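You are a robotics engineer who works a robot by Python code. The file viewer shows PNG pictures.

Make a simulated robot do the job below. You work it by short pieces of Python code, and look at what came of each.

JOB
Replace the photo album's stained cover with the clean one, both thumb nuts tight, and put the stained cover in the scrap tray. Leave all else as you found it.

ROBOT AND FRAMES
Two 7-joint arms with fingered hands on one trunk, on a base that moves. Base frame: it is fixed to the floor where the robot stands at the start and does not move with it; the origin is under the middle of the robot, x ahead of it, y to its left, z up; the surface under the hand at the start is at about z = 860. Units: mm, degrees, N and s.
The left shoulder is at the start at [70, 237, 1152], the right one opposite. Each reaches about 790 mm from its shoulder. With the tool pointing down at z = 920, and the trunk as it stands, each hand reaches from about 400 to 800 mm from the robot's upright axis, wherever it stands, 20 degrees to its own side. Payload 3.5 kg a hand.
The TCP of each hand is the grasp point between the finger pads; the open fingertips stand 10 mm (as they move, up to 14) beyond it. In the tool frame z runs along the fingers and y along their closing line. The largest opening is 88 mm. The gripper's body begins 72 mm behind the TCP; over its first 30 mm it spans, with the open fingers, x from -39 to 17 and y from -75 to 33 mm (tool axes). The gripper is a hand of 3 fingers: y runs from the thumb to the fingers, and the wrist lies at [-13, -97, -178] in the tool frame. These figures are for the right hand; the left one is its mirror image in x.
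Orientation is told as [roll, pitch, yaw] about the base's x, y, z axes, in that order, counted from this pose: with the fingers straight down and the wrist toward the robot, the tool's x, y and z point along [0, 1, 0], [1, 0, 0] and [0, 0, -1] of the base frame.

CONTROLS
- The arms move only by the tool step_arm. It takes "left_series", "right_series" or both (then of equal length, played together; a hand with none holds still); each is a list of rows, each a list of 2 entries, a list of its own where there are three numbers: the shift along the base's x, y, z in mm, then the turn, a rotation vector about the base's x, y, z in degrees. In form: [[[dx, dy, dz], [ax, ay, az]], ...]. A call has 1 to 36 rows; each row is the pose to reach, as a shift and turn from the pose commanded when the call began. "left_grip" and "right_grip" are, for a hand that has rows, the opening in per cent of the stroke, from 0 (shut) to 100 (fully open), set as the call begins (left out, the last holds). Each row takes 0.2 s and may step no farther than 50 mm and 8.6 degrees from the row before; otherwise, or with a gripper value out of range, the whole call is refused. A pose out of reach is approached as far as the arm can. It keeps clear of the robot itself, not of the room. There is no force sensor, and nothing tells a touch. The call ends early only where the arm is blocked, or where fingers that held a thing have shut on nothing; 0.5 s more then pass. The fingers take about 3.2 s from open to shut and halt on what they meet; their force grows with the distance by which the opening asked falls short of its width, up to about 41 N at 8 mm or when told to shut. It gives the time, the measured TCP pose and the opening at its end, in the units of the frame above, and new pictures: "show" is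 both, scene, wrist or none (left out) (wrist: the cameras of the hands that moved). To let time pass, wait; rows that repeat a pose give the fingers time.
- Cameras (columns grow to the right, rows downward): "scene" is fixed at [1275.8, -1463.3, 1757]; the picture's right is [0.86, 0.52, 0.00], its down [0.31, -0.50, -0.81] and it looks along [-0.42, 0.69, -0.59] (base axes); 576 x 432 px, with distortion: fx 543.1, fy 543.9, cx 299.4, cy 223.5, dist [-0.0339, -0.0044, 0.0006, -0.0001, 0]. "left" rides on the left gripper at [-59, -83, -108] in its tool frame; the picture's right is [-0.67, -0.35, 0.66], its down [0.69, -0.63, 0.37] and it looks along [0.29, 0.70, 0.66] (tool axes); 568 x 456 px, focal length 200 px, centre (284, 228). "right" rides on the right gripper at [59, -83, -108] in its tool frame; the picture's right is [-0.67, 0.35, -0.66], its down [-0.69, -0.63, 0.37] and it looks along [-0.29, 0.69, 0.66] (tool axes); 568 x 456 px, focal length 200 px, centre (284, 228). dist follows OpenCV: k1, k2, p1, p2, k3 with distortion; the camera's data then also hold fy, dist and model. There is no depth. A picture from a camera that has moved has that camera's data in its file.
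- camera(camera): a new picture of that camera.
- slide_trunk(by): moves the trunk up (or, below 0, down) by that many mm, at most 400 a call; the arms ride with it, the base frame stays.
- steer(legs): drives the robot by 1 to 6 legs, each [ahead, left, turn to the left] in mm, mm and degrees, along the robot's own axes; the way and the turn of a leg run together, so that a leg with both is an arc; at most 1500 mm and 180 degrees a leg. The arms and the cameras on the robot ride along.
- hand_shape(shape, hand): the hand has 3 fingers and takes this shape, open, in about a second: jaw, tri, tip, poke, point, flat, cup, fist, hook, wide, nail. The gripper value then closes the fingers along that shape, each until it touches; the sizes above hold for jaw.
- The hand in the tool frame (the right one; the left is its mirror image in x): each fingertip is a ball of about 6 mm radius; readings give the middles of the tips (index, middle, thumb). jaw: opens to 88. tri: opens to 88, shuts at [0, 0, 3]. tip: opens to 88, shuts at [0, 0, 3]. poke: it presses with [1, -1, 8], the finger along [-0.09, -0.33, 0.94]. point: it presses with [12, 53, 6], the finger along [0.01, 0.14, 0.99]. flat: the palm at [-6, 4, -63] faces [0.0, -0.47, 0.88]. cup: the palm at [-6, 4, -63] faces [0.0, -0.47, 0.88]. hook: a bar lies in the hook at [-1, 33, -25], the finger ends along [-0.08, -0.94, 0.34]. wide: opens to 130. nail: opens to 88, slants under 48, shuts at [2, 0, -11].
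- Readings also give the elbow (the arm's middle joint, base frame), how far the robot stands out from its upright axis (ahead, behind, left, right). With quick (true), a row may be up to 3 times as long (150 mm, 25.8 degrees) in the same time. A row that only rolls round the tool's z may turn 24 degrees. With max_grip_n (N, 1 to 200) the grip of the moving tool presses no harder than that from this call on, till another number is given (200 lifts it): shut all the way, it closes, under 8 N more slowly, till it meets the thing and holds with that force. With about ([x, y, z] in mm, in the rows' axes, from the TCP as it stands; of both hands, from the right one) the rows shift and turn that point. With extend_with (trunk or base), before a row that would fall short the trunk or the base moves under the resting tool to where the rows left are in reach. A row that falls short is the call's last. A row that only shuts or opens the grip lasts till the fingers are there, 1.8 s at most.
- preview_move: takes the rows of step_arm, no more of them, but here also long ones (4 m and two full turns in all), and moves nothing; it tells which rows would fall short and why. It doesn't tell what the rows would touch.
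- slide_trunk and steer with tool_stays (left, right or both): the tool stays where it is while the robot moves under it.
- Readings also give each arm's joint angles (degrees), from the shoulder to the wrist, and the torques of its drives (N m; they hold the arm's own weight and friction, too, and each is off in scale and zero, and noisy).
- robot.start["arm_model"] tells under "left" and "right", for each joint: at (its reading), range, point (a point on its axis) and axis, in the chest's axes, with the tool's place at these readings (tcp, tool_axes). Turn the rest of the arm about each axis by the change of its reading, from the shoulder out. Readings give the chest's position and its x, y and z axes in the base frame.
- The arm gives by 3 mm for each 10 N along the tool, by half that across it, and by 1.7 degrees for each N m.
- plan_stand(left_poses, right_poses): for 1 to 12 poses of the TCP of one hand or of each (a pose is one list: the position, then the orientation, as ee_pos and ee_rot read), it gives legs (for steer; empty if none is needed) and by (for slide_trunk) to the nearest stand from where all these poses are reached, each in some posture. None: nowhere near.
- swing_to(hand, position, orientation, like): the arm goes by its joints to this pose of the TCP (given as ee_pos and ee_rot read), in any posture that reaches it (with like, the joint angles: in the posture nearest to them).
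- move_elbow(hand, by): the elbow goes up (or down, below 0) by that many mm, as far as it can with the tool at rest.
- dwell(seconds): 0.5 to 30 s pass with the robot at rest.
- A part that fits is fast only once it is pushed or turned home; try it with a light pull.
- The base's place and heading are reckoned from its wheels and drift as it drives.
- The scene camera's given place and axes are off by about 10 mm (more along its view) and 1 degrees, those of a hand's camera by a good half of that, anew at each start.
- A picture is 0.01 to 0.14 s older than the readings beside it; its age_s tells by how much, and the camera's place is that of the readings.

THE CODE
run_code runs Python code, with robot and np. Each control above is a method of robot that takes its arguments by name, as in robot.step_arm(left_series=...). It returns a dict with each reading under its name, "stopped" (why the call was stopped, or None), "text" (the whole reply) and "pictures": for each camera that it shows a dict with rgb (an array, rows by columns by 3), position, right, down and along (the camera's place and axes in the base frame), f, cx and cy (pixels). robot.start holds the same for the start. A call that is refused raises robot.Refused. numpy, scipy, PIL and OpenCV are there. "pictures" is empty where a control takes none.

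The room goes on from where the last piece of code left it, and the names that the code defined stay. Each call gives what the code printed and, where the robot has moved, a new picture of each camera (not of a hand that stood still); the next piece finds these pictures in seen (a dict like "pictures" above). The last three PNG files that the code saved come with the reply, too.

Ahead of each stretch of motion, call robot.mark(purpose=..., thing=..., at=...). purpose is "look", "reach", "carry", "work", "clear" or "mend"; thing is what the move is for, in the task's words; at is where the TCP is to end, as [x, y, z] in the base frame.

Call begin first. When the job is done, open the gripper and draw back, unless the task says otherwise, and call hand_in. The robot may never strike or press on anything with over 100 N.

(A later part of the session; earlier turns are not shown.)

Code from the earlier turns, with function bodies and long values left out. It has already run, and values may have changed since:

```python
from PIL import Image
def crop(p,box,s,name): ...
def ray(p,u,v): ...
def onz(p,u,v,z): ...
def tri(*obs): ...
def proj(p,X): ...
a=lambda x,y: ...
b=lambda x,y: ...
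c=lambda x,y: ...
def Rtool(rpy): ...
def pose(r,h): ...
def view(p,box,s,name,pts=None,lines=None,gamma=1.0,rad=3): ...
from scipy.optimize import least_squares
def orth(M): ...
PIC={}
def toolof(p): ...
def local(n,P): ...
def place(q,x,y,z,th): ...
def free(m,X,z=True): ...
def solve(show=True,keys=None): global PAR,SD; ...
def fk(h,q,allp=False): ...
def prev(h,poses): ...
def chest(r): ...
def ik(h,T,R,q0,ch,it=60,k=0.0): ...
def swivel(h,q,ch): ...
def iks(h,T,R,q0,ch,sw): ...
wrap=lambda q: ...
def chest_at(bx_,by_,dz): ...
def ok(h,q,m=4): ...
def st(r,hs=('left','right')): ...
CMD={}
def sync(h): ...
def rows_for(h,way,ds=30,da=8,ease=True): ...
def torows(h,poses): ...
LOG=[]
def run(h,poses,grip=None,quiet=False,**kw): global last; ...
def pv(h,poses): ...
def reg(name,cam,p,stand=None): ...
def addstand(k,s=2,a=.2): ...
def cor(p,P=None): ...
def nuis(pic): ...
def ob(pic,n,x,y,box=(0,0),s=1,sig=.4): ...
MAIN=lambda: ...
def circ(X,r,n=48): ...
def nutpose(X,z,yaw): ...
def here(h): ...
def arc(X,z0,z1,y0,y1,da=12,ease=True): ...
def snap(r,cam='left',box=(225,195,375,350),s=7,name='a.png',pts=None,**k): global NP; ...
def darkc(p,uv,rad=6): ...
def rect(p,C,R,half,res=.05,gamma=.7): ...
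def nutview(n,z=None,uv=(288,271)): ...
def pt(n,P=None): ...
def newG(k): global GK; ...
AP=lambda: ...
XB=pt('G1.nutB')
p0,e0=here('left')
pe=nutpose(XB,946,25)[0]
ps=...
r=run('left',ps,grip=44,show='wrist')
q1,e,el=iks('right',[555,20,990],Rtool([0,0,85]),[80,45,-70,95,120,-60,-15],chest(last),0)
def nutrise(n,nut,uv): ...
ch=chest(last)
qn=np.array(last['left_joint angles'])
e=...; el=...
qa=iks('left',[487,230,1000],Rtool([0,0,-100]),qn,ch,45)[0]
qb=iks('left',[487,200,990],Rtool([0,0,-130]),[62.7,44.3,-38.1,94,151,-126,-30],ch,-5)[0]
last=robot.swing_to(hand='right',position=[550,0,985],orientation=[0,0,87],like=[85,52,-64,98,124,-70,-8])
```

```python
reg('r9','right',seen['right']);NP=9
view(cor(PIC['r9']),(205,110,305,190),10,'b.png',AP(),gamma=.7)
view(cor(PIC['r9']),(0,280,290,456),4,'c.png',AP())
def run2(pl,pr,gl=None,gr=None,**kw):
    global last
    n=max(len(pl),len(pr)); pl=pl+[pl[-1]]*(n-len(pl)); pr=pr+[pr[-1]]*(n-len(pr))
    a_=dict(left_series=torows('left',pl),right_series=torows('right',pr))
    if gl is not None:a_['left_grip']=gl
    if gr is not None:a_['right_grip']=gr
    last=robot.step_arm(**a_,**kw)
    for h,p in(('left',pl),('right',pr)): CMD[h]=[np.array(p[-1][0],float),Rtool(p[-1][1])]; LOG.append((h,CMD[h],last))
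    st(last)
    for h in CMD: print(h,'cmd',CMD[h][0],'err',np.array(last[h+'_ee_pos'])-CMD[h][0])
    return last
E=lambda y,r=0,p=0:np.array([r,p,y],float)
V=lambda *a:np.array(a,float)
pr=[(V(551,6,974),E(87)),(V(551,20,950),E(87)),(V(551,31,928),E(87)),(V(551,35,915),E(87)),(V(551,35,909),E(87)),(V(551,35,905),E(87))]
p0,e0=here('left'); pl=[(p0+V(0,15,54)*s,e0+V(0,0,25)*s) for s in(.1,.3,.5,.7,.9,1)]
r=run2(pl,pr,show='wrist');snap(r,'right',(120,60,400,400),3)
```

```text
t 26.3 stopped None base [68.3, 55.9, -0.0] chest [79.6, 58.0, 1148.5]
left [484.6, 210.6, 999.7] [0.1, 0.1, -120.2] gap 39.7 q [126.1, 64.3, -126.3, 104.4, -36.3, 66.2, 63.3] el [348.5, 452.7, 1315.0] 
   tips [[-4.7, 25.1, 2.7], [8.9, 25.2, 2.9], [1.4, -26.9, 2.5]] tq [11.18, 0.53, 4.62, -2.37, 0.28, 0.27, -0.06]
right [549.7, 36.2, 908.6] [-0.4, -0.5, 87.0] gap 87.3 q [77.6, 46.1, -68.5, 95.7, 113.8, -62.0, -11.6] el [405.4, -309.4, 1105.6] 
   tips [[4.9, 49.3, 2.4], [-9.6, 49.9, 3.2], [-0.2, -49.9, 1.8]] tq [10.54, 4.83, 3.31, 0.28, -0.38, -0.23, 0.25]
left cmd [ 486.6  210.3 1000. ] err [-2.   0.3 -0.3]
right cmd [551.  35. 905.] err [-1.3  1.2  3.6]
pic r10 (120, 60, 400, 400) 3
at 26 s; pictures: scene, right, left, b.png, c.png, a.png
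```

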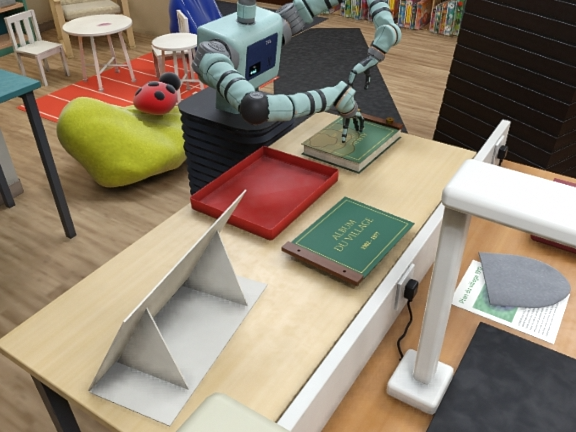

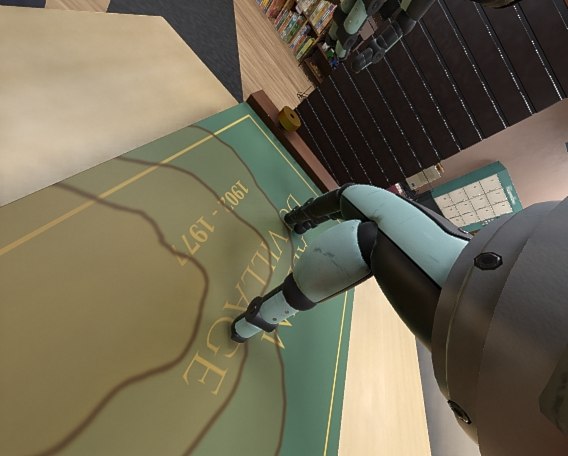

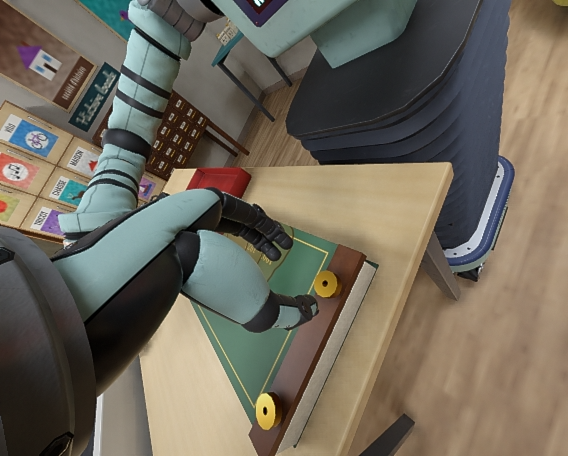

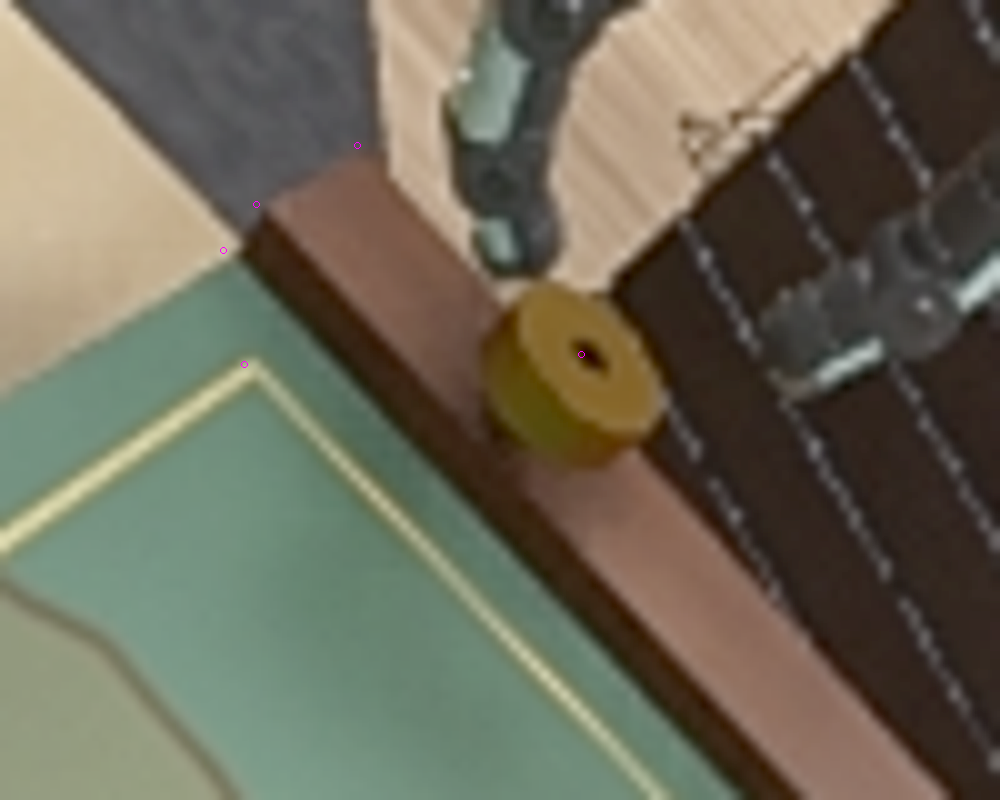

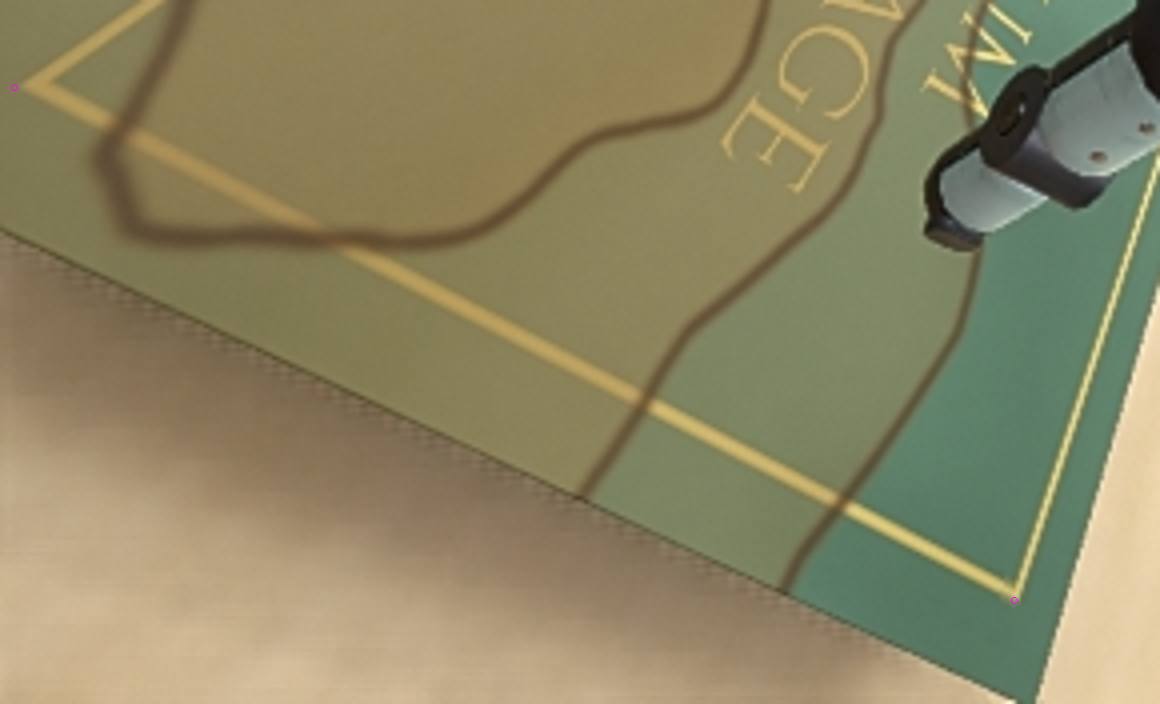

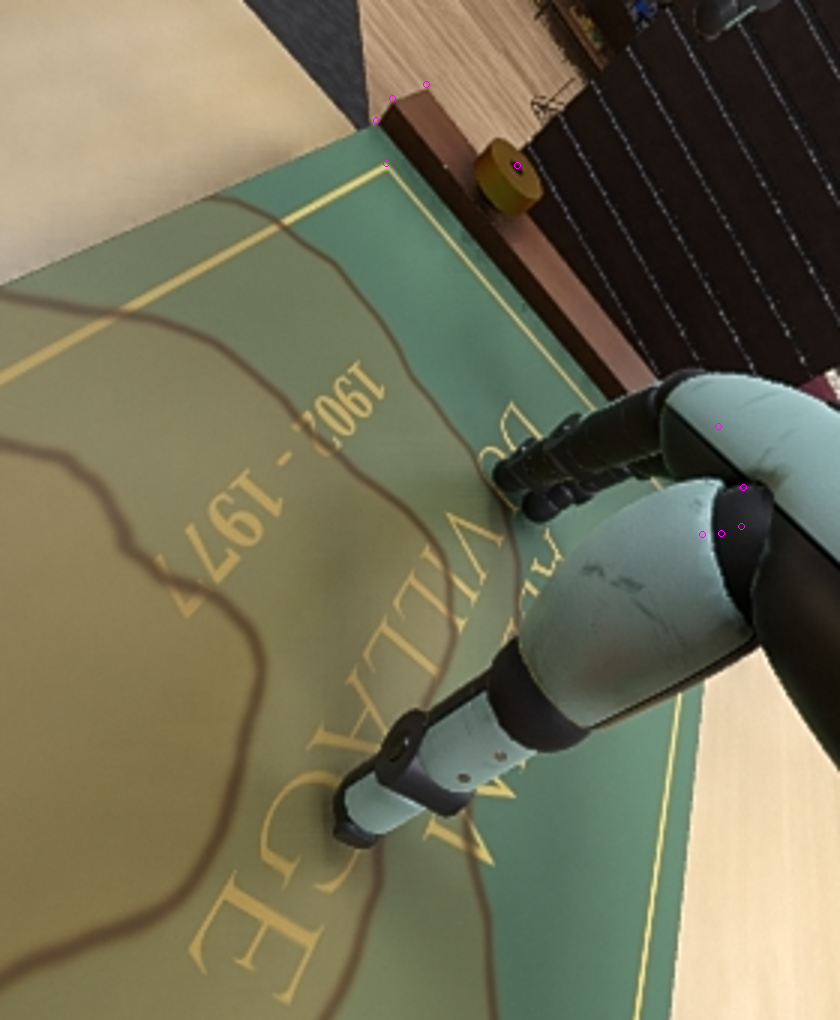

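```python
reg('l10','left',r['pictures']['left'])
for n,x,y in[('g0B',253,366),('siB',268,206),('soB',366,145),('sibB',240,253)]: ob('r9','G1.'+n,x,y,(205,110),10)
for n,x,y in[('g1B',30,87),('g1T',1014,595)]: ob('r9','G1.'+n,x,y,(0,280),4)
robot.mark(purpose='reach',thing='near thumb nut',at=[487,194,924])
last=robot.swing_to(hand='left',position=[487,195,985],orientation=[0,0,-135],like=[66,52,-48,97,148,-115,-38]); st(last); sync('left')
view(cor(PIC['l10']),(280,225,390,315),9,'a.png',AP())
view(cor(PIC['l10']),(235,380,315,456),9,'b.png',AP())
```

```text
t 29.8 stopped None base [68.4, 55.9, -0.0] chest [79.5, 58.1, 1147.9]
left [487.2, 194.8, 984.8] [0.2, -0.4, -135.0] gap 39.7 q [71.1, 53.9, -48.5, 98.6, 155.9, -114.6, -36.5] el [378.7, 471.2, 1106.9] 
   tips [[-4.7, 25.1, 2.7], [8.9, 25.2, 2.9], [1.4, -26.9, 2.5]] tq [12.96, 5.28, 5.48, 0.68, 0.4, 0.27, 0.03]
right [550.2, 36.2, 908.8] [-0.4, -0.7, 86.9] gap 87.9 q [77.4, 46.1, -68.4, 95.8, 113.6, -61.7, -11.7] el [405.8, -306.4, 1105.1] 
   tips [[4.9, 49.3, 2.4], [-9.6, 49.9, 3.2], [-0.2, -49.9, 1.8]] tq [11.33, 3.49, 2.35, -0.03, -0.39, -0.38, 0.32]
at 30 s; pictures: scene, left, a.png, b.png
```

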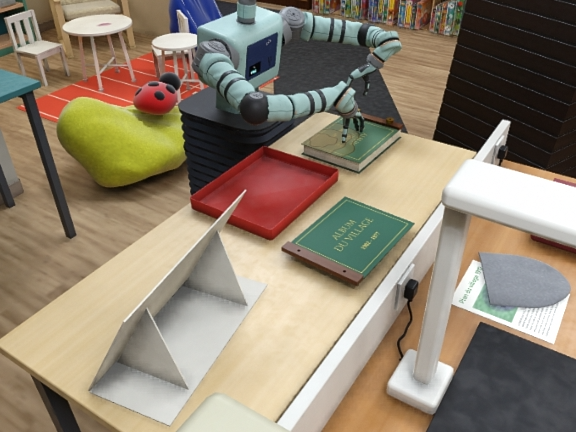

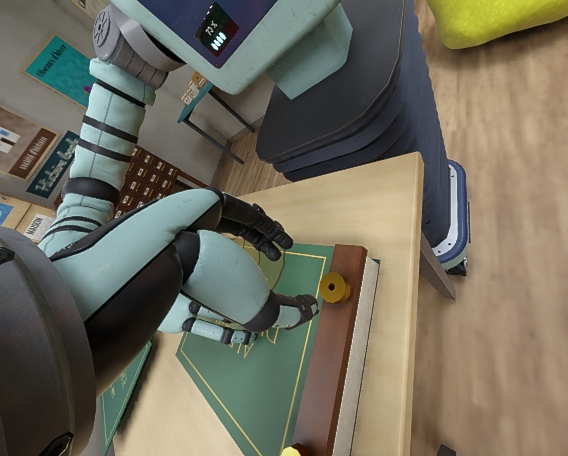

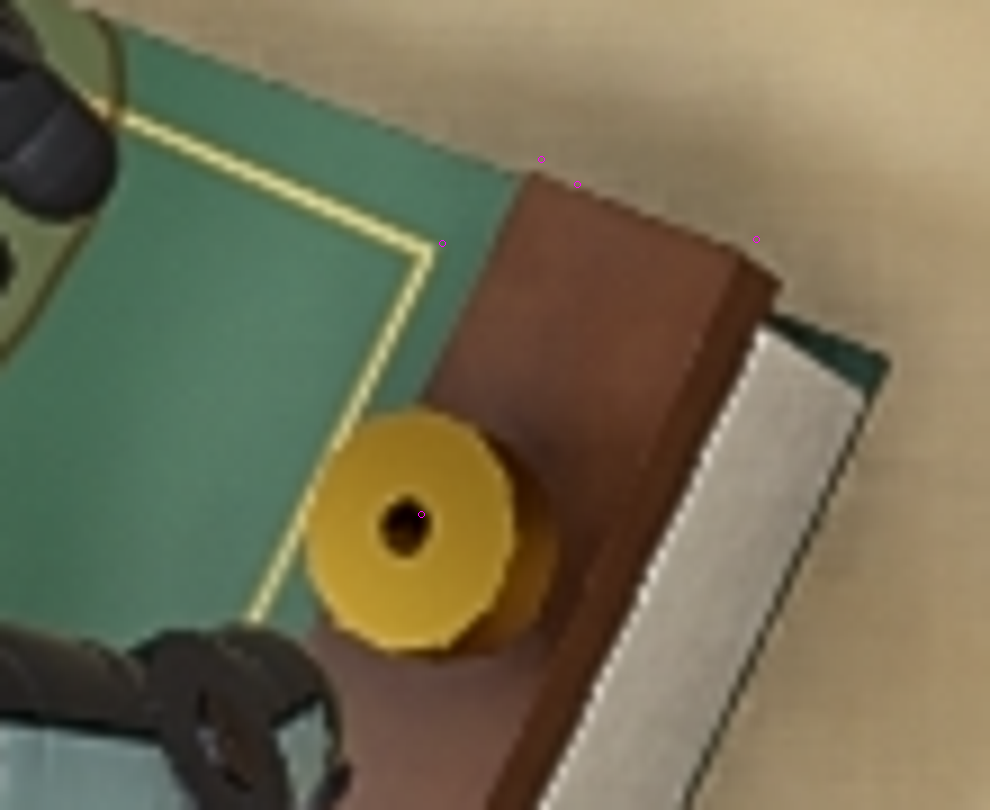

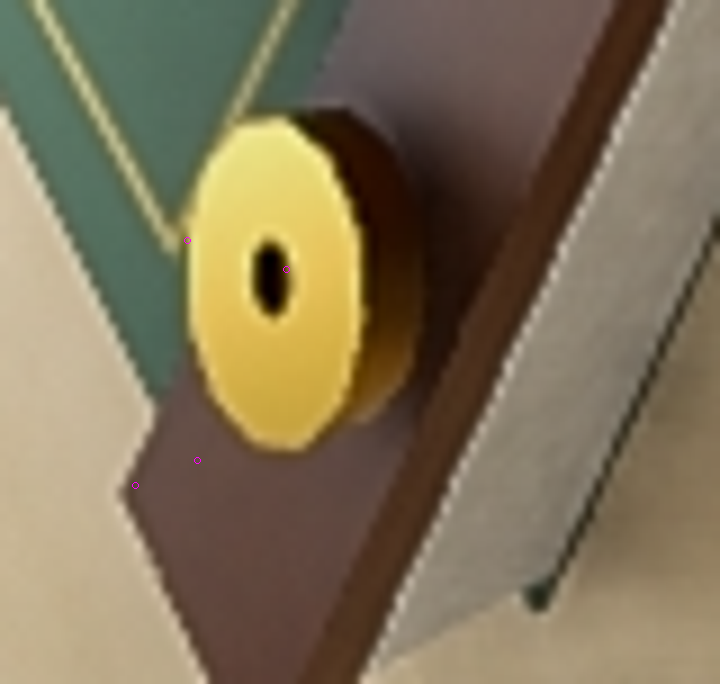

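```python
reg('l11','left',seen['left']);NP=11
for n,x,y in[('g0B',428,251),('siB',531,169),('soB',741,251)]: ob('l10','G1.'+n,x,y,(280,225),9)
for n,x,y in[('g0T',172,247),('siT',120,492),('nutT',271,278)]: ob('l10','G1.'+n,x,y,(235,380),9)
solve(keys=MAIN()[7:21]+['zc','G1x','G1y','G1th']); print(pt('G1.nutB'),pt('G1.nutT'))
nutview('l11',926.3,(334,286))
NC=V(1.7,0.3,0); XB=pt('G1.nutB'); zg=923.8
r=run('left',[nutpose(XB,z,y) for z,y in[(977,-136),(958,-138),(940,-140),(928,-140),(zg,-140)]],show='wrist');n=snap(r);nutview(n,926.2);
```

```text
rms 0.77
  big l0 A.soB [-2.  -0.5]
  big l0 A.siB [ 0.3 -1.5]
  big s0 Y.t1 [ 2.2 -0.4]
  big l1 A.soB [ 1.2 -1.4]
leftt0 -2.39±0.46; leftr0 -0.27±0.13; leftt1 -2.80±0.48; leftr1 -0.07±0.11; leftt2 3.34±0.79; leftr2 -0.60±0.10; leftf 0.00±0.00; rightt0 3.96±0.79; rightr0 -0.71±0.15; rightt1 1.25±0.69; rightr1 0.34±0.17; rightt2 -4.55±0.98; rightr2 0.16±0.12; rightf 0.00±0.00; zc 902.27±0.58; G1x 555.77±0.39; G1y 189.91±0.42; G1th -2.56±0.14
[487.9 192.9 926.5] [623.6 186.9 926.5]
l11 px [331.1 286.5] world [488.3 194.3 926.3] tool [ 0.6 -0.6 58.6] tcp [487.4 194.5 984.9]
t 31.2 stopped None base [68.4, 55.9, -0.0] chest [79.3, 58.2, 1148.0]
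left [486.6, 193.7, 923.9] [-0.2, 0.3, -139.9] gap 39.7 q [65.6, 49.5, -50.1, 95.9, 149.3, -115.6, -43.3] el [376.5, 460.0, 1072.5] 
   tips [[-4.7, 25.1, 2.7], [8.9, 25.2, 2.9], [1.4, -26.9, 2.5]] tq [12.66, 4.38, 5.47, 0.85, 0.32, 0.19, -0.03]
   cmd [487.1 194.4 923.8] err [-0.5 -0.7  0.1]
pic l12 (225, 195, 375, 350) 7
l12 px [288.5 270.7] world [488.5 193.3 926.2] tool [-0.3 -1.2 -2.8] tcp [487.8 192.4 923.4]
at 31 s; pictures: scene, left, a.png
```

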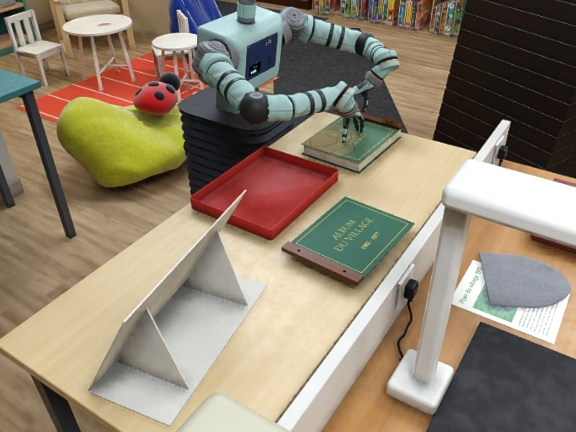

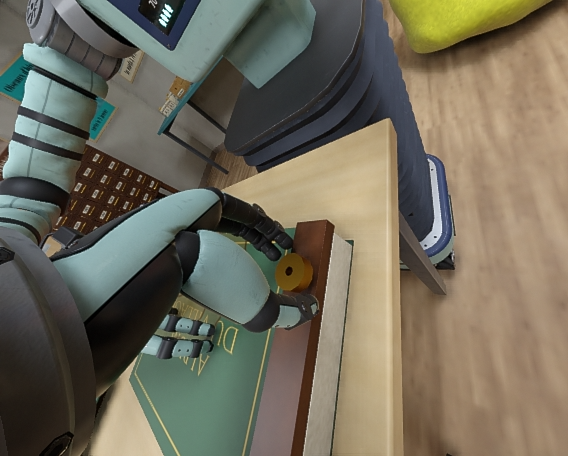

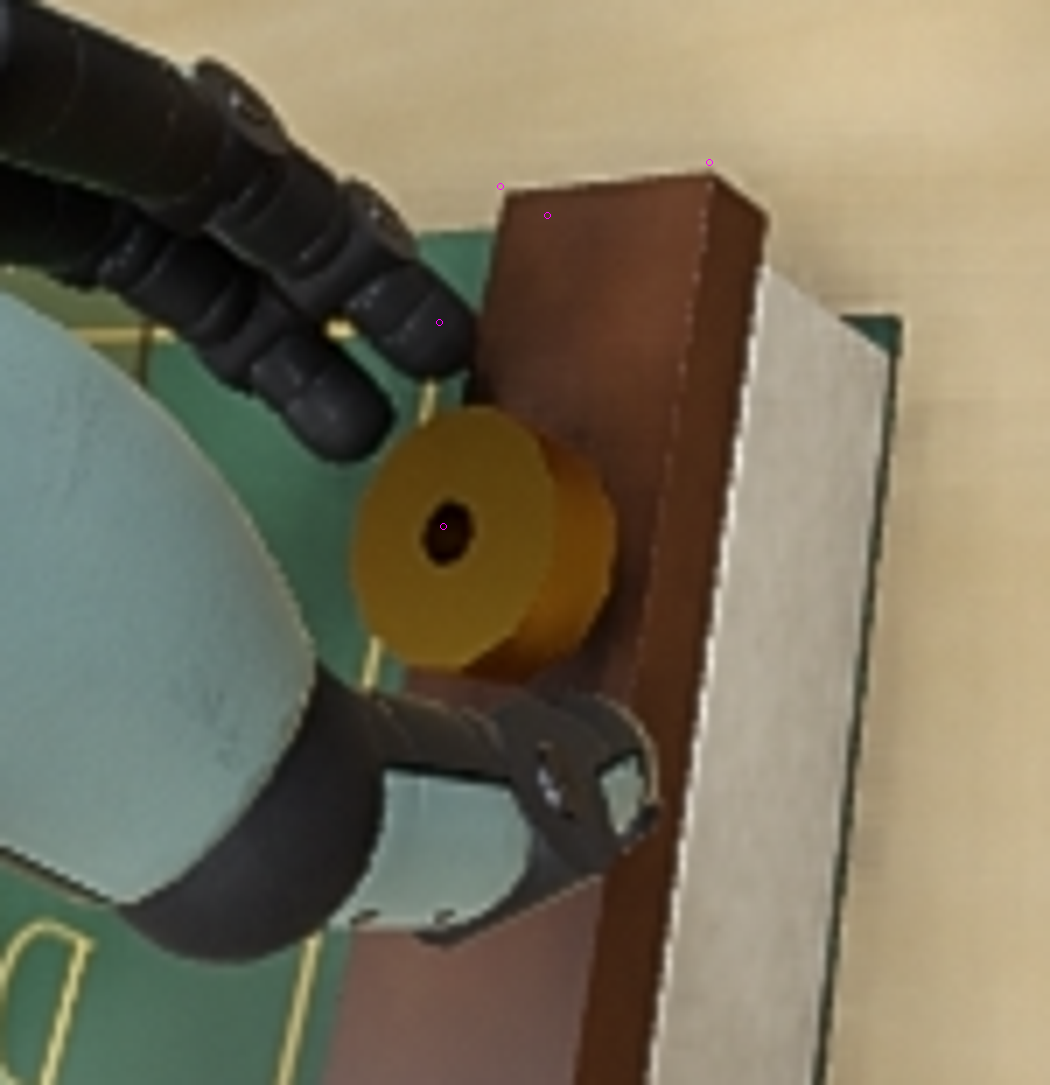

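```python
CMD['left'][0]=CMD['left'][0]+[0,-1,0]
XB=V(488.4,193.6,926.5)
robot.mark(purpose='work',thing='near thumb nut',at=[488,194,924])
r=run('left',[nutpose(XB,zg,-140)]*2,grip=16,max_grip_n=10,show='wrist');n=snap(r);nutview(n,926.7);
```

```text
t 32.1 stopped None base [68.3, 55.9, -0.0] chest [79.5, 58.3, 1148.0]
left [487.6, 196.4, 922.8] [-0.2, 0.3, -139.9] gap 26.2 q [65.5, 49.8, -50.1, 95.8, 149.4, -115.7, -43.6] el [378.5, 459.4, 1074.4] 
   tips [[-5.2, 16.3, 2.8], [10.5, 17.0, 1.5], [0.0, -16.3, 2.0]] tq [12.88, 5.19, 6.17, 1.22, 0.34, 0.22, 0.01]
   cmd [487.5 195.1 923.8] err [ 0.1  1.3 -1. ]
pic l13 (225, 195, 375, 350) 7
l13 px [285.8 269.2] world [488.  193.5 926.7] tool [ 0.9  0.9 -3.2] tcp [488.2 194.9 923.5]
at 32 s; pictures: scene, left, a.png
```

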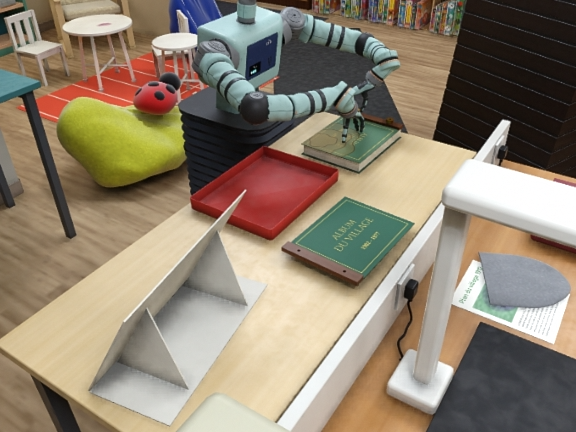

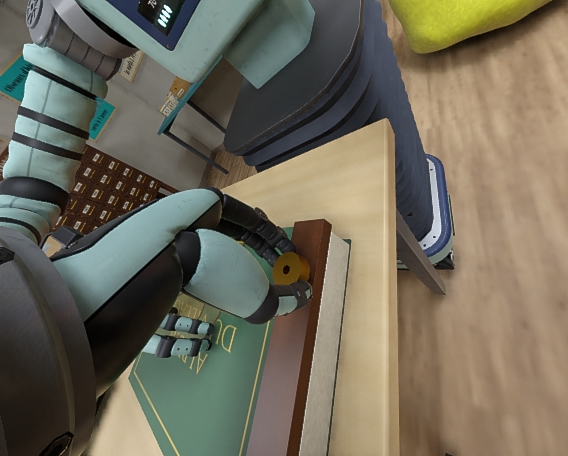

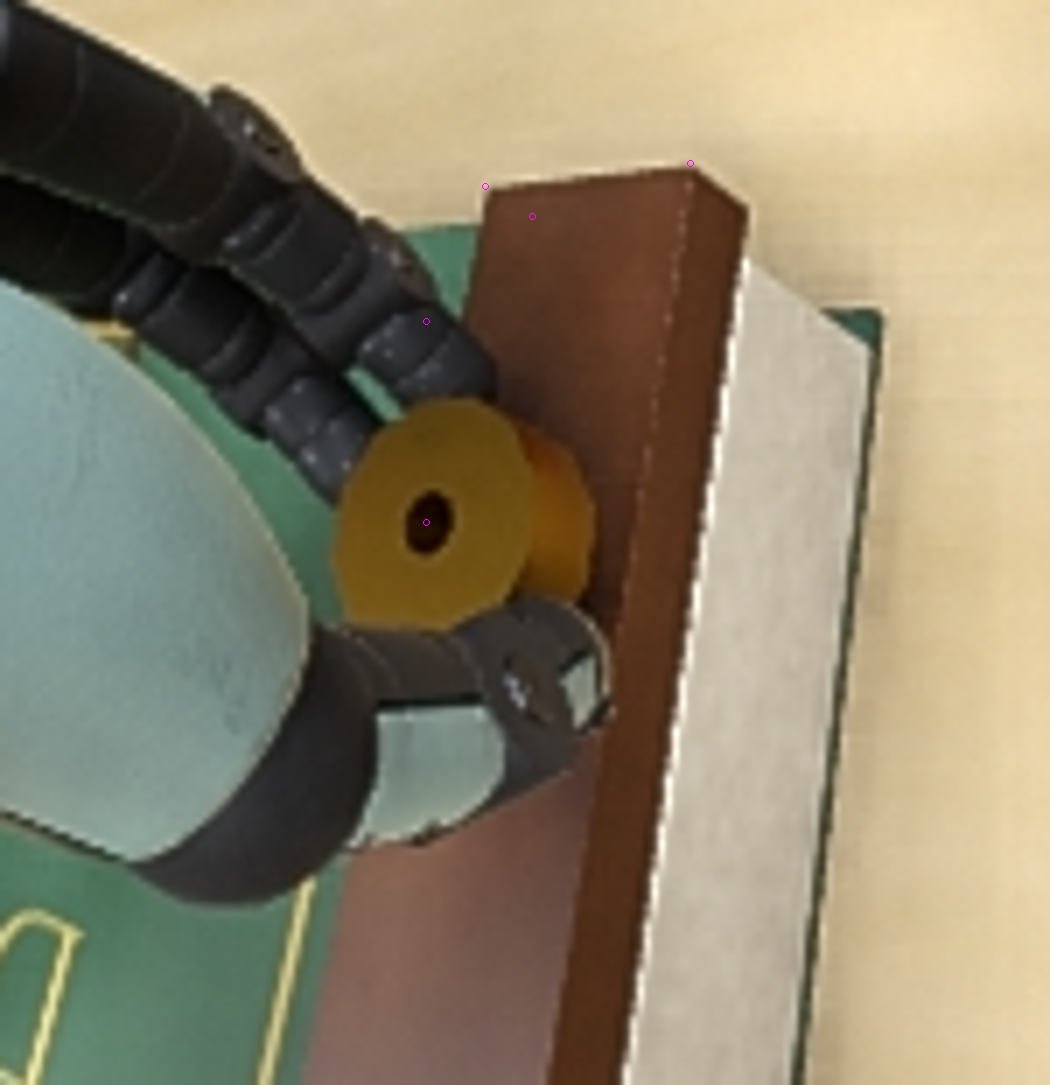

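```python
r=run('left',arc(XB,zg,zg+.9,-140,5,da=10),show='wrist');n=snap(r);nutview(n,927.3,(286,269));
rr=robot.camera(camera='right');snap(rr,'right',(255,85,335,155),12,'b.png',gamma=.6)
```

```text
t 35.8 stopped None base [68.4, 55.9, -0.0] chest [79.7, 58.5, 1149.7]
left [488.8, 193.4, 925.4] [-0.2, 0.5, 5.2] gap 22.2 q [62.5, 54.1, -57.3, 135.2, 82.3, -123.7, 131.7] el [359.7, 483.4, 1068.3] 
   tips [[-4.7, 15.2, 3.1], [8.8, 15.0, 3.6], [-0.4, -18.3, 1.3]] tq [11.54, 4.71, 5.87, 0.39, -0.82, -0.79, 0.04]
   cmd [488.2 191.9 924.7] err [0.6 1.5 0.7]
pic l14 (225, 195, 375, 350) 7
l14 px [288.5 271. ] world [488.5 193.5 927.3] tool [ 0.4 -0.6 -1.8] tcp [489.1 193.2 925.5]
pic r15 (255, 85, 335, 155) 12
at 36 s; pictures: scene, left, a.png, b.png
```

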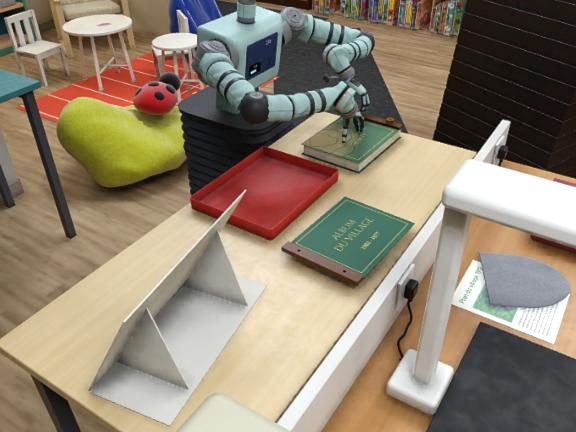

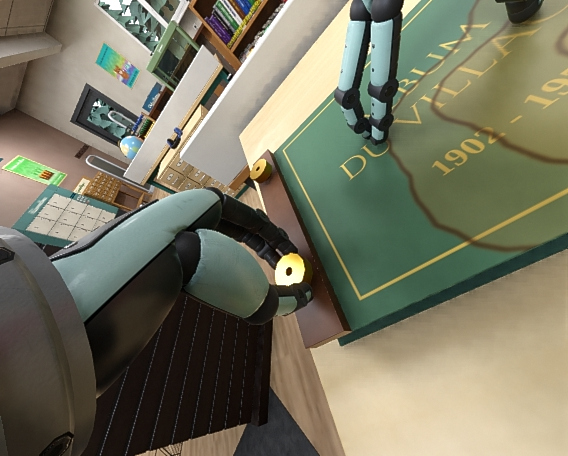

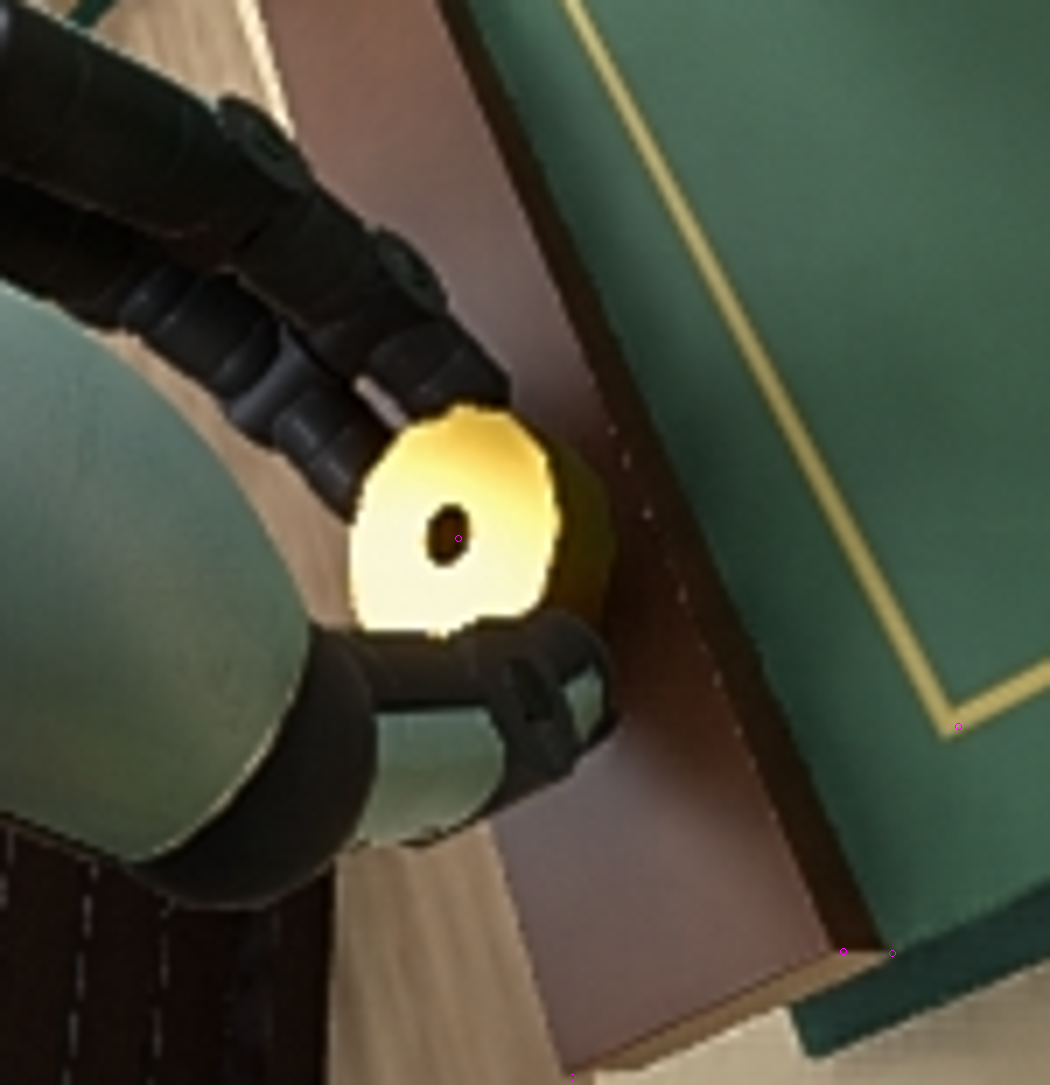

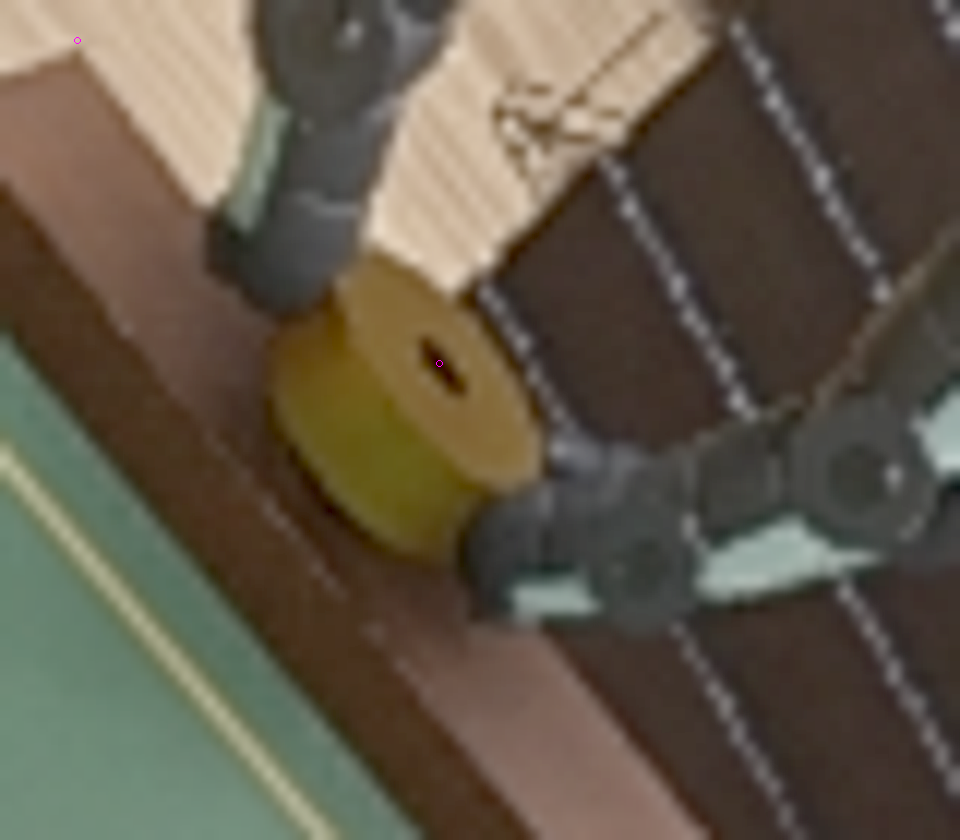

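```python
from scipy.ndimage import map_coordinates, gaussian_filter
def shift(pa,pb,box,d0=(0,0),mask=None):
    A=gaussian_filter(pa['rgb'].astype(float),(.6,.6,0));B=gaussian_filter(pb['rgb'].astype(float),(.6,.6,0))
    U,Vv=np.meshgrid(np.arange(box[0],box[2]),np.arange(box[1],box[3]))
    if mask is not None: m=mask(U,Vv);U,Vv=U[m],Vv[m]
    U=U.ravel();Vv=Vv.ravel()
    def f(x): return np.concatenate([map_coordinates(B[...,k],[Vv+x[1],U+x[0]],order=1)*x[2+k]-A[Vv,U,k] for k in range(3)])
    return least_squares(f,[d0[0]+.1,d0[1]+.1,1,1,1],diff_step=1e-2,loss='soft_l1',f_scale=8).x[:2]
def rise_r(n,ref='r10'):
    d0=shift(PIC[ref],PIC[n],(238,92,263,125)); c0=darkc(PIC[ref],(292,115),3.0);c1=darkc(PIC[n],c0+d0,3.0)
    p=cor(PIC[ref]);J=(proj(p,XB+[0,0,1])-proj(p,XB))[0];d=c1-c0-d0
    d2=shift(PIC[ref],PIC[n],(285,110,297,122),d0)-d0
    print(n,'album px',d0.round(2).tolist(),'rise',round(d@J/(J@J),2),round(d2@J/(J@J),2),'side',round(np.cross(d,J)/(J@J),2))
rise_r('r15')
```

```text
Traceback (most recent call last):
  File "code32", line 15, in <module>
    rise_r('r15')
    ~~~~~~^^^^^^^
  File "code32", line 11, in rise_r
    d0=shift(PIC[ref],PIC[n],(238,92,263,125)); c0=darkc(PIC[ref],(292,115),3.0);c1=darkc(PIC[n],c0+d0,3.0)
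                                                   ~~~~~^^^^^^^^^^^^^^^^^^^^^^^^
  File "code19", line 6, in darkc
    G=g[V,U]; lo=np.percentile(G[m],5); hi=np.percentile(G[m],75); w=np.clip((hi*.85+lo*.15-G)/(.7*(hi-lo)),0,1)*m
      ~^^^^^
IndexError: arrays used as indices must be of integer (or boolean) type
at 36 s; pictures: none, as the robot has not moved
```

```python
def rise_r(n,ref='r10'):
    d0=shift(PIC[ref],PIC[n],(238,92,263,125)); c0=darkc(PIC[ref],(292,115),3);c1=darkc(PIC[n],c0+d0,3)
    p=cor(PIC[ref]);J=(proj(p,XB+[0,0,1])-proj(p,XB))[0];d=c1-c0-d0
    d2=shift(PIC[ref],PIC[n],(285,110,297,122),d0)-d0
    print(n,'album px',d0.round(2).tolist(),'rise',round(d@J/(J@J),2),round(d2@J/(J@J),2),'side',round((d[0]*J[1]-d[1]*J[0])/(J@J),2))
rise_r('r15')
Image.fromarray(np.hstack([np.array(view(PIC[n],(265,95,315,145),12,None,gamma=.5)) for n in('r10','r15')])).save('a.png')
Image.fromarray(np.hstack([nutview(n,z,(287,270)) for n,z in(('l12',926.7),('l13',926.7),('l14',927.3))])).save('b.png')
```

```text
r15 album px [-0.76, -0.25] rise 0.4 0.32 side -0.04
l12 px [288.5 270.7] world [488.5 193.8 926.7] tool [-0.6 -1.5 -3.3] tcp [487.8 192.4 923.4]
l13 px [285.8 269.2] world [488.  193.5 926.7] tool [ 0.9  0.9 -3.2] tcp [488.2 194.9 923.5]
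l14 px [288.5 271. ] world [488.5 193.5 927.3] tool [ 0.4 -0.6 -1.8] tcp [489.1 193.2 925.5]
at 36 s; pictures: a.png, b.png
```

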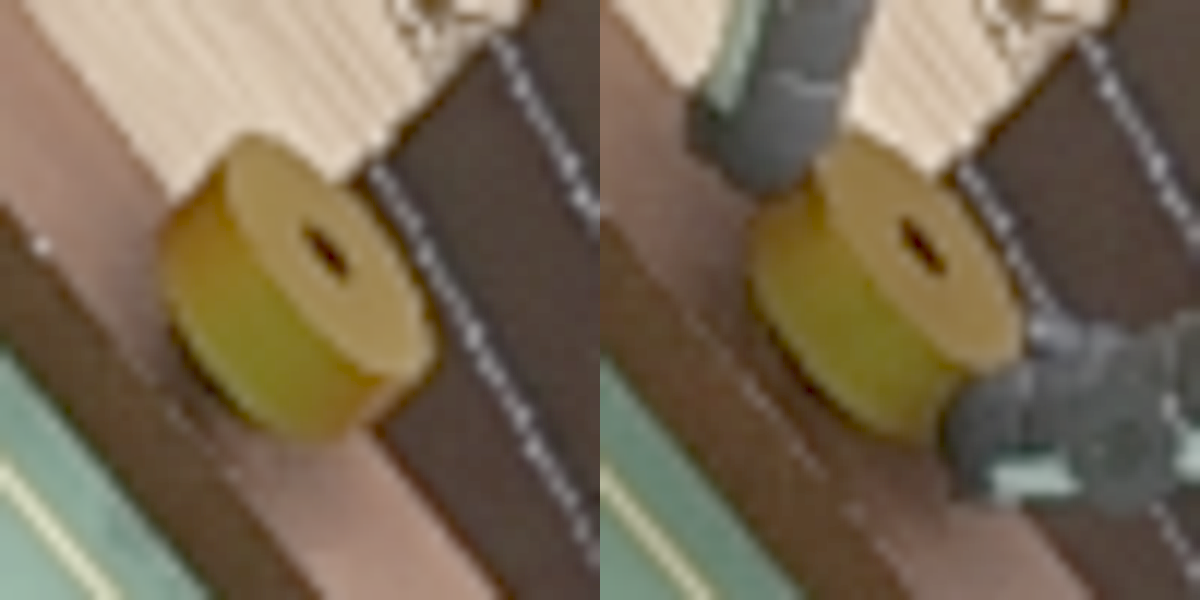

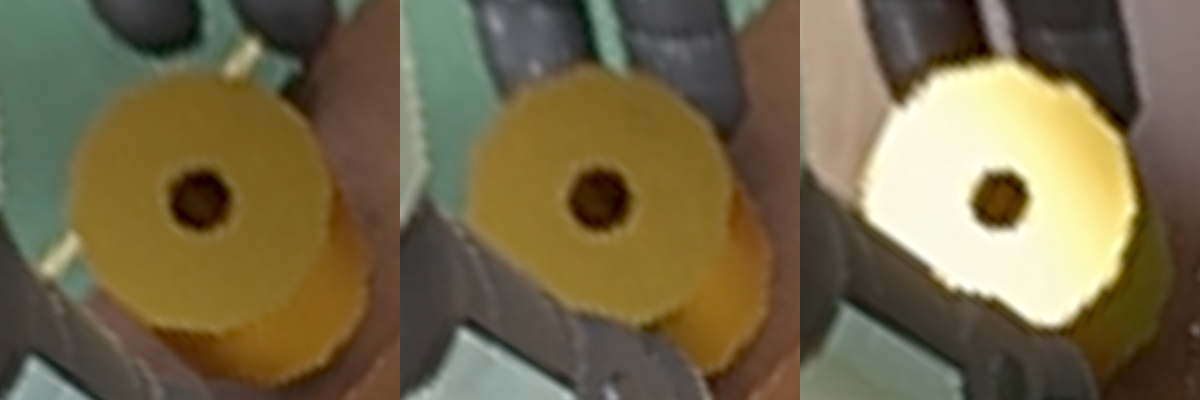

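```python
def back(X,z,y0,y1):
    p=here('left'); return run('left',[p]+arc(X,p[0][2],z,y0,y1,da=19),grip=42,quiet=True,show='wrist')
def stroke(X,z0,z1,y0,y1,N=10,da=10):
    return run('left',[nutpose(X,z0,y0)]+arc(X,z0,z1,y0,y1,da=da),grip=16,max_grip_n=N,show='wrist')
zg=924.0
r=back(XB,zg,5,-140); st(r,('left',)); n=snap(r,name='c.png');nutview(n,927.2,(286,269))
if r['left_joint angles'][5]<-60 and not r['stopped']:
    r=stroke(XB,zg,zg+1.5,-140,10);n=snap(r);nutview(n,927.6,(286,269))
    rr=robot.camera(camera='right');rise_r(snap(rr,'right',(255,85,335,155),12,'b.png',gamma=.6))
```

```text
t 39.1 stopped None base [68.4, 55.9, -0.0] chest [80.2, 58.9, 1149.7]
left [486.7, 195.7, 924.6] [0.2, 0.2, -140.2] gap 36.2 q [66.1, 50.3, -51.1, 95.9, 149.6, -114.6, -44.9] el [373.3, 461.5, 1078.6] 
   tips [[-5.2, 23.9, 3.8], [8.9, 24.1, 3.5], [-0.1, -24.6, 2.4]] tq [13.08, 4.42, 5.55, 0.8, 0.24, 0.23, 0.02]
pic l16 (225, 195, 375, 350) 7
l16 px [286.8 269.5] world [488.7 194.8 927.2] tool [ 0.3  0.2 -3.2] tcp [488.6 195.2 924. ]
t 43.8 stopped None base [68.4, 55.9, -0.0] chest [79.7, 58.7, 1149.4]
left [488.4, 193.1, 926.0] [0.0, 0.1, 10.0] gap 21.0 q [66.6, 53.9, -61.5, 134.9, 85.5, -127.2, 141.1] el [367.8, 474.9, 1084.4] 
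   tips [[-5.1, 15.0, 2.4], [8.7, 15.2, 2.8], [0.1, -17.2, 1.3]] tq [12.0, 4.78, 6.16, -0.2, -1.17, -0.94, 0.05]
   cmd [488.4 191.9 925.5] err [0.  1.2 0.5]
pic l17 (225, 195, 375, 350) 7
l17 px [288.5 271.1] world [487.2 191.3 927.6] tool [-0.3 -1.6 -3. ] tcp [488.8 191.8 924.6]
pic r18 (255, 85, 335, 155) 12
r18 album px [-0.79, -0.04] rise 0.84 0.76 side -0.03
at 44 s; pictures: scene, left, c.png, a.png, b.png
```

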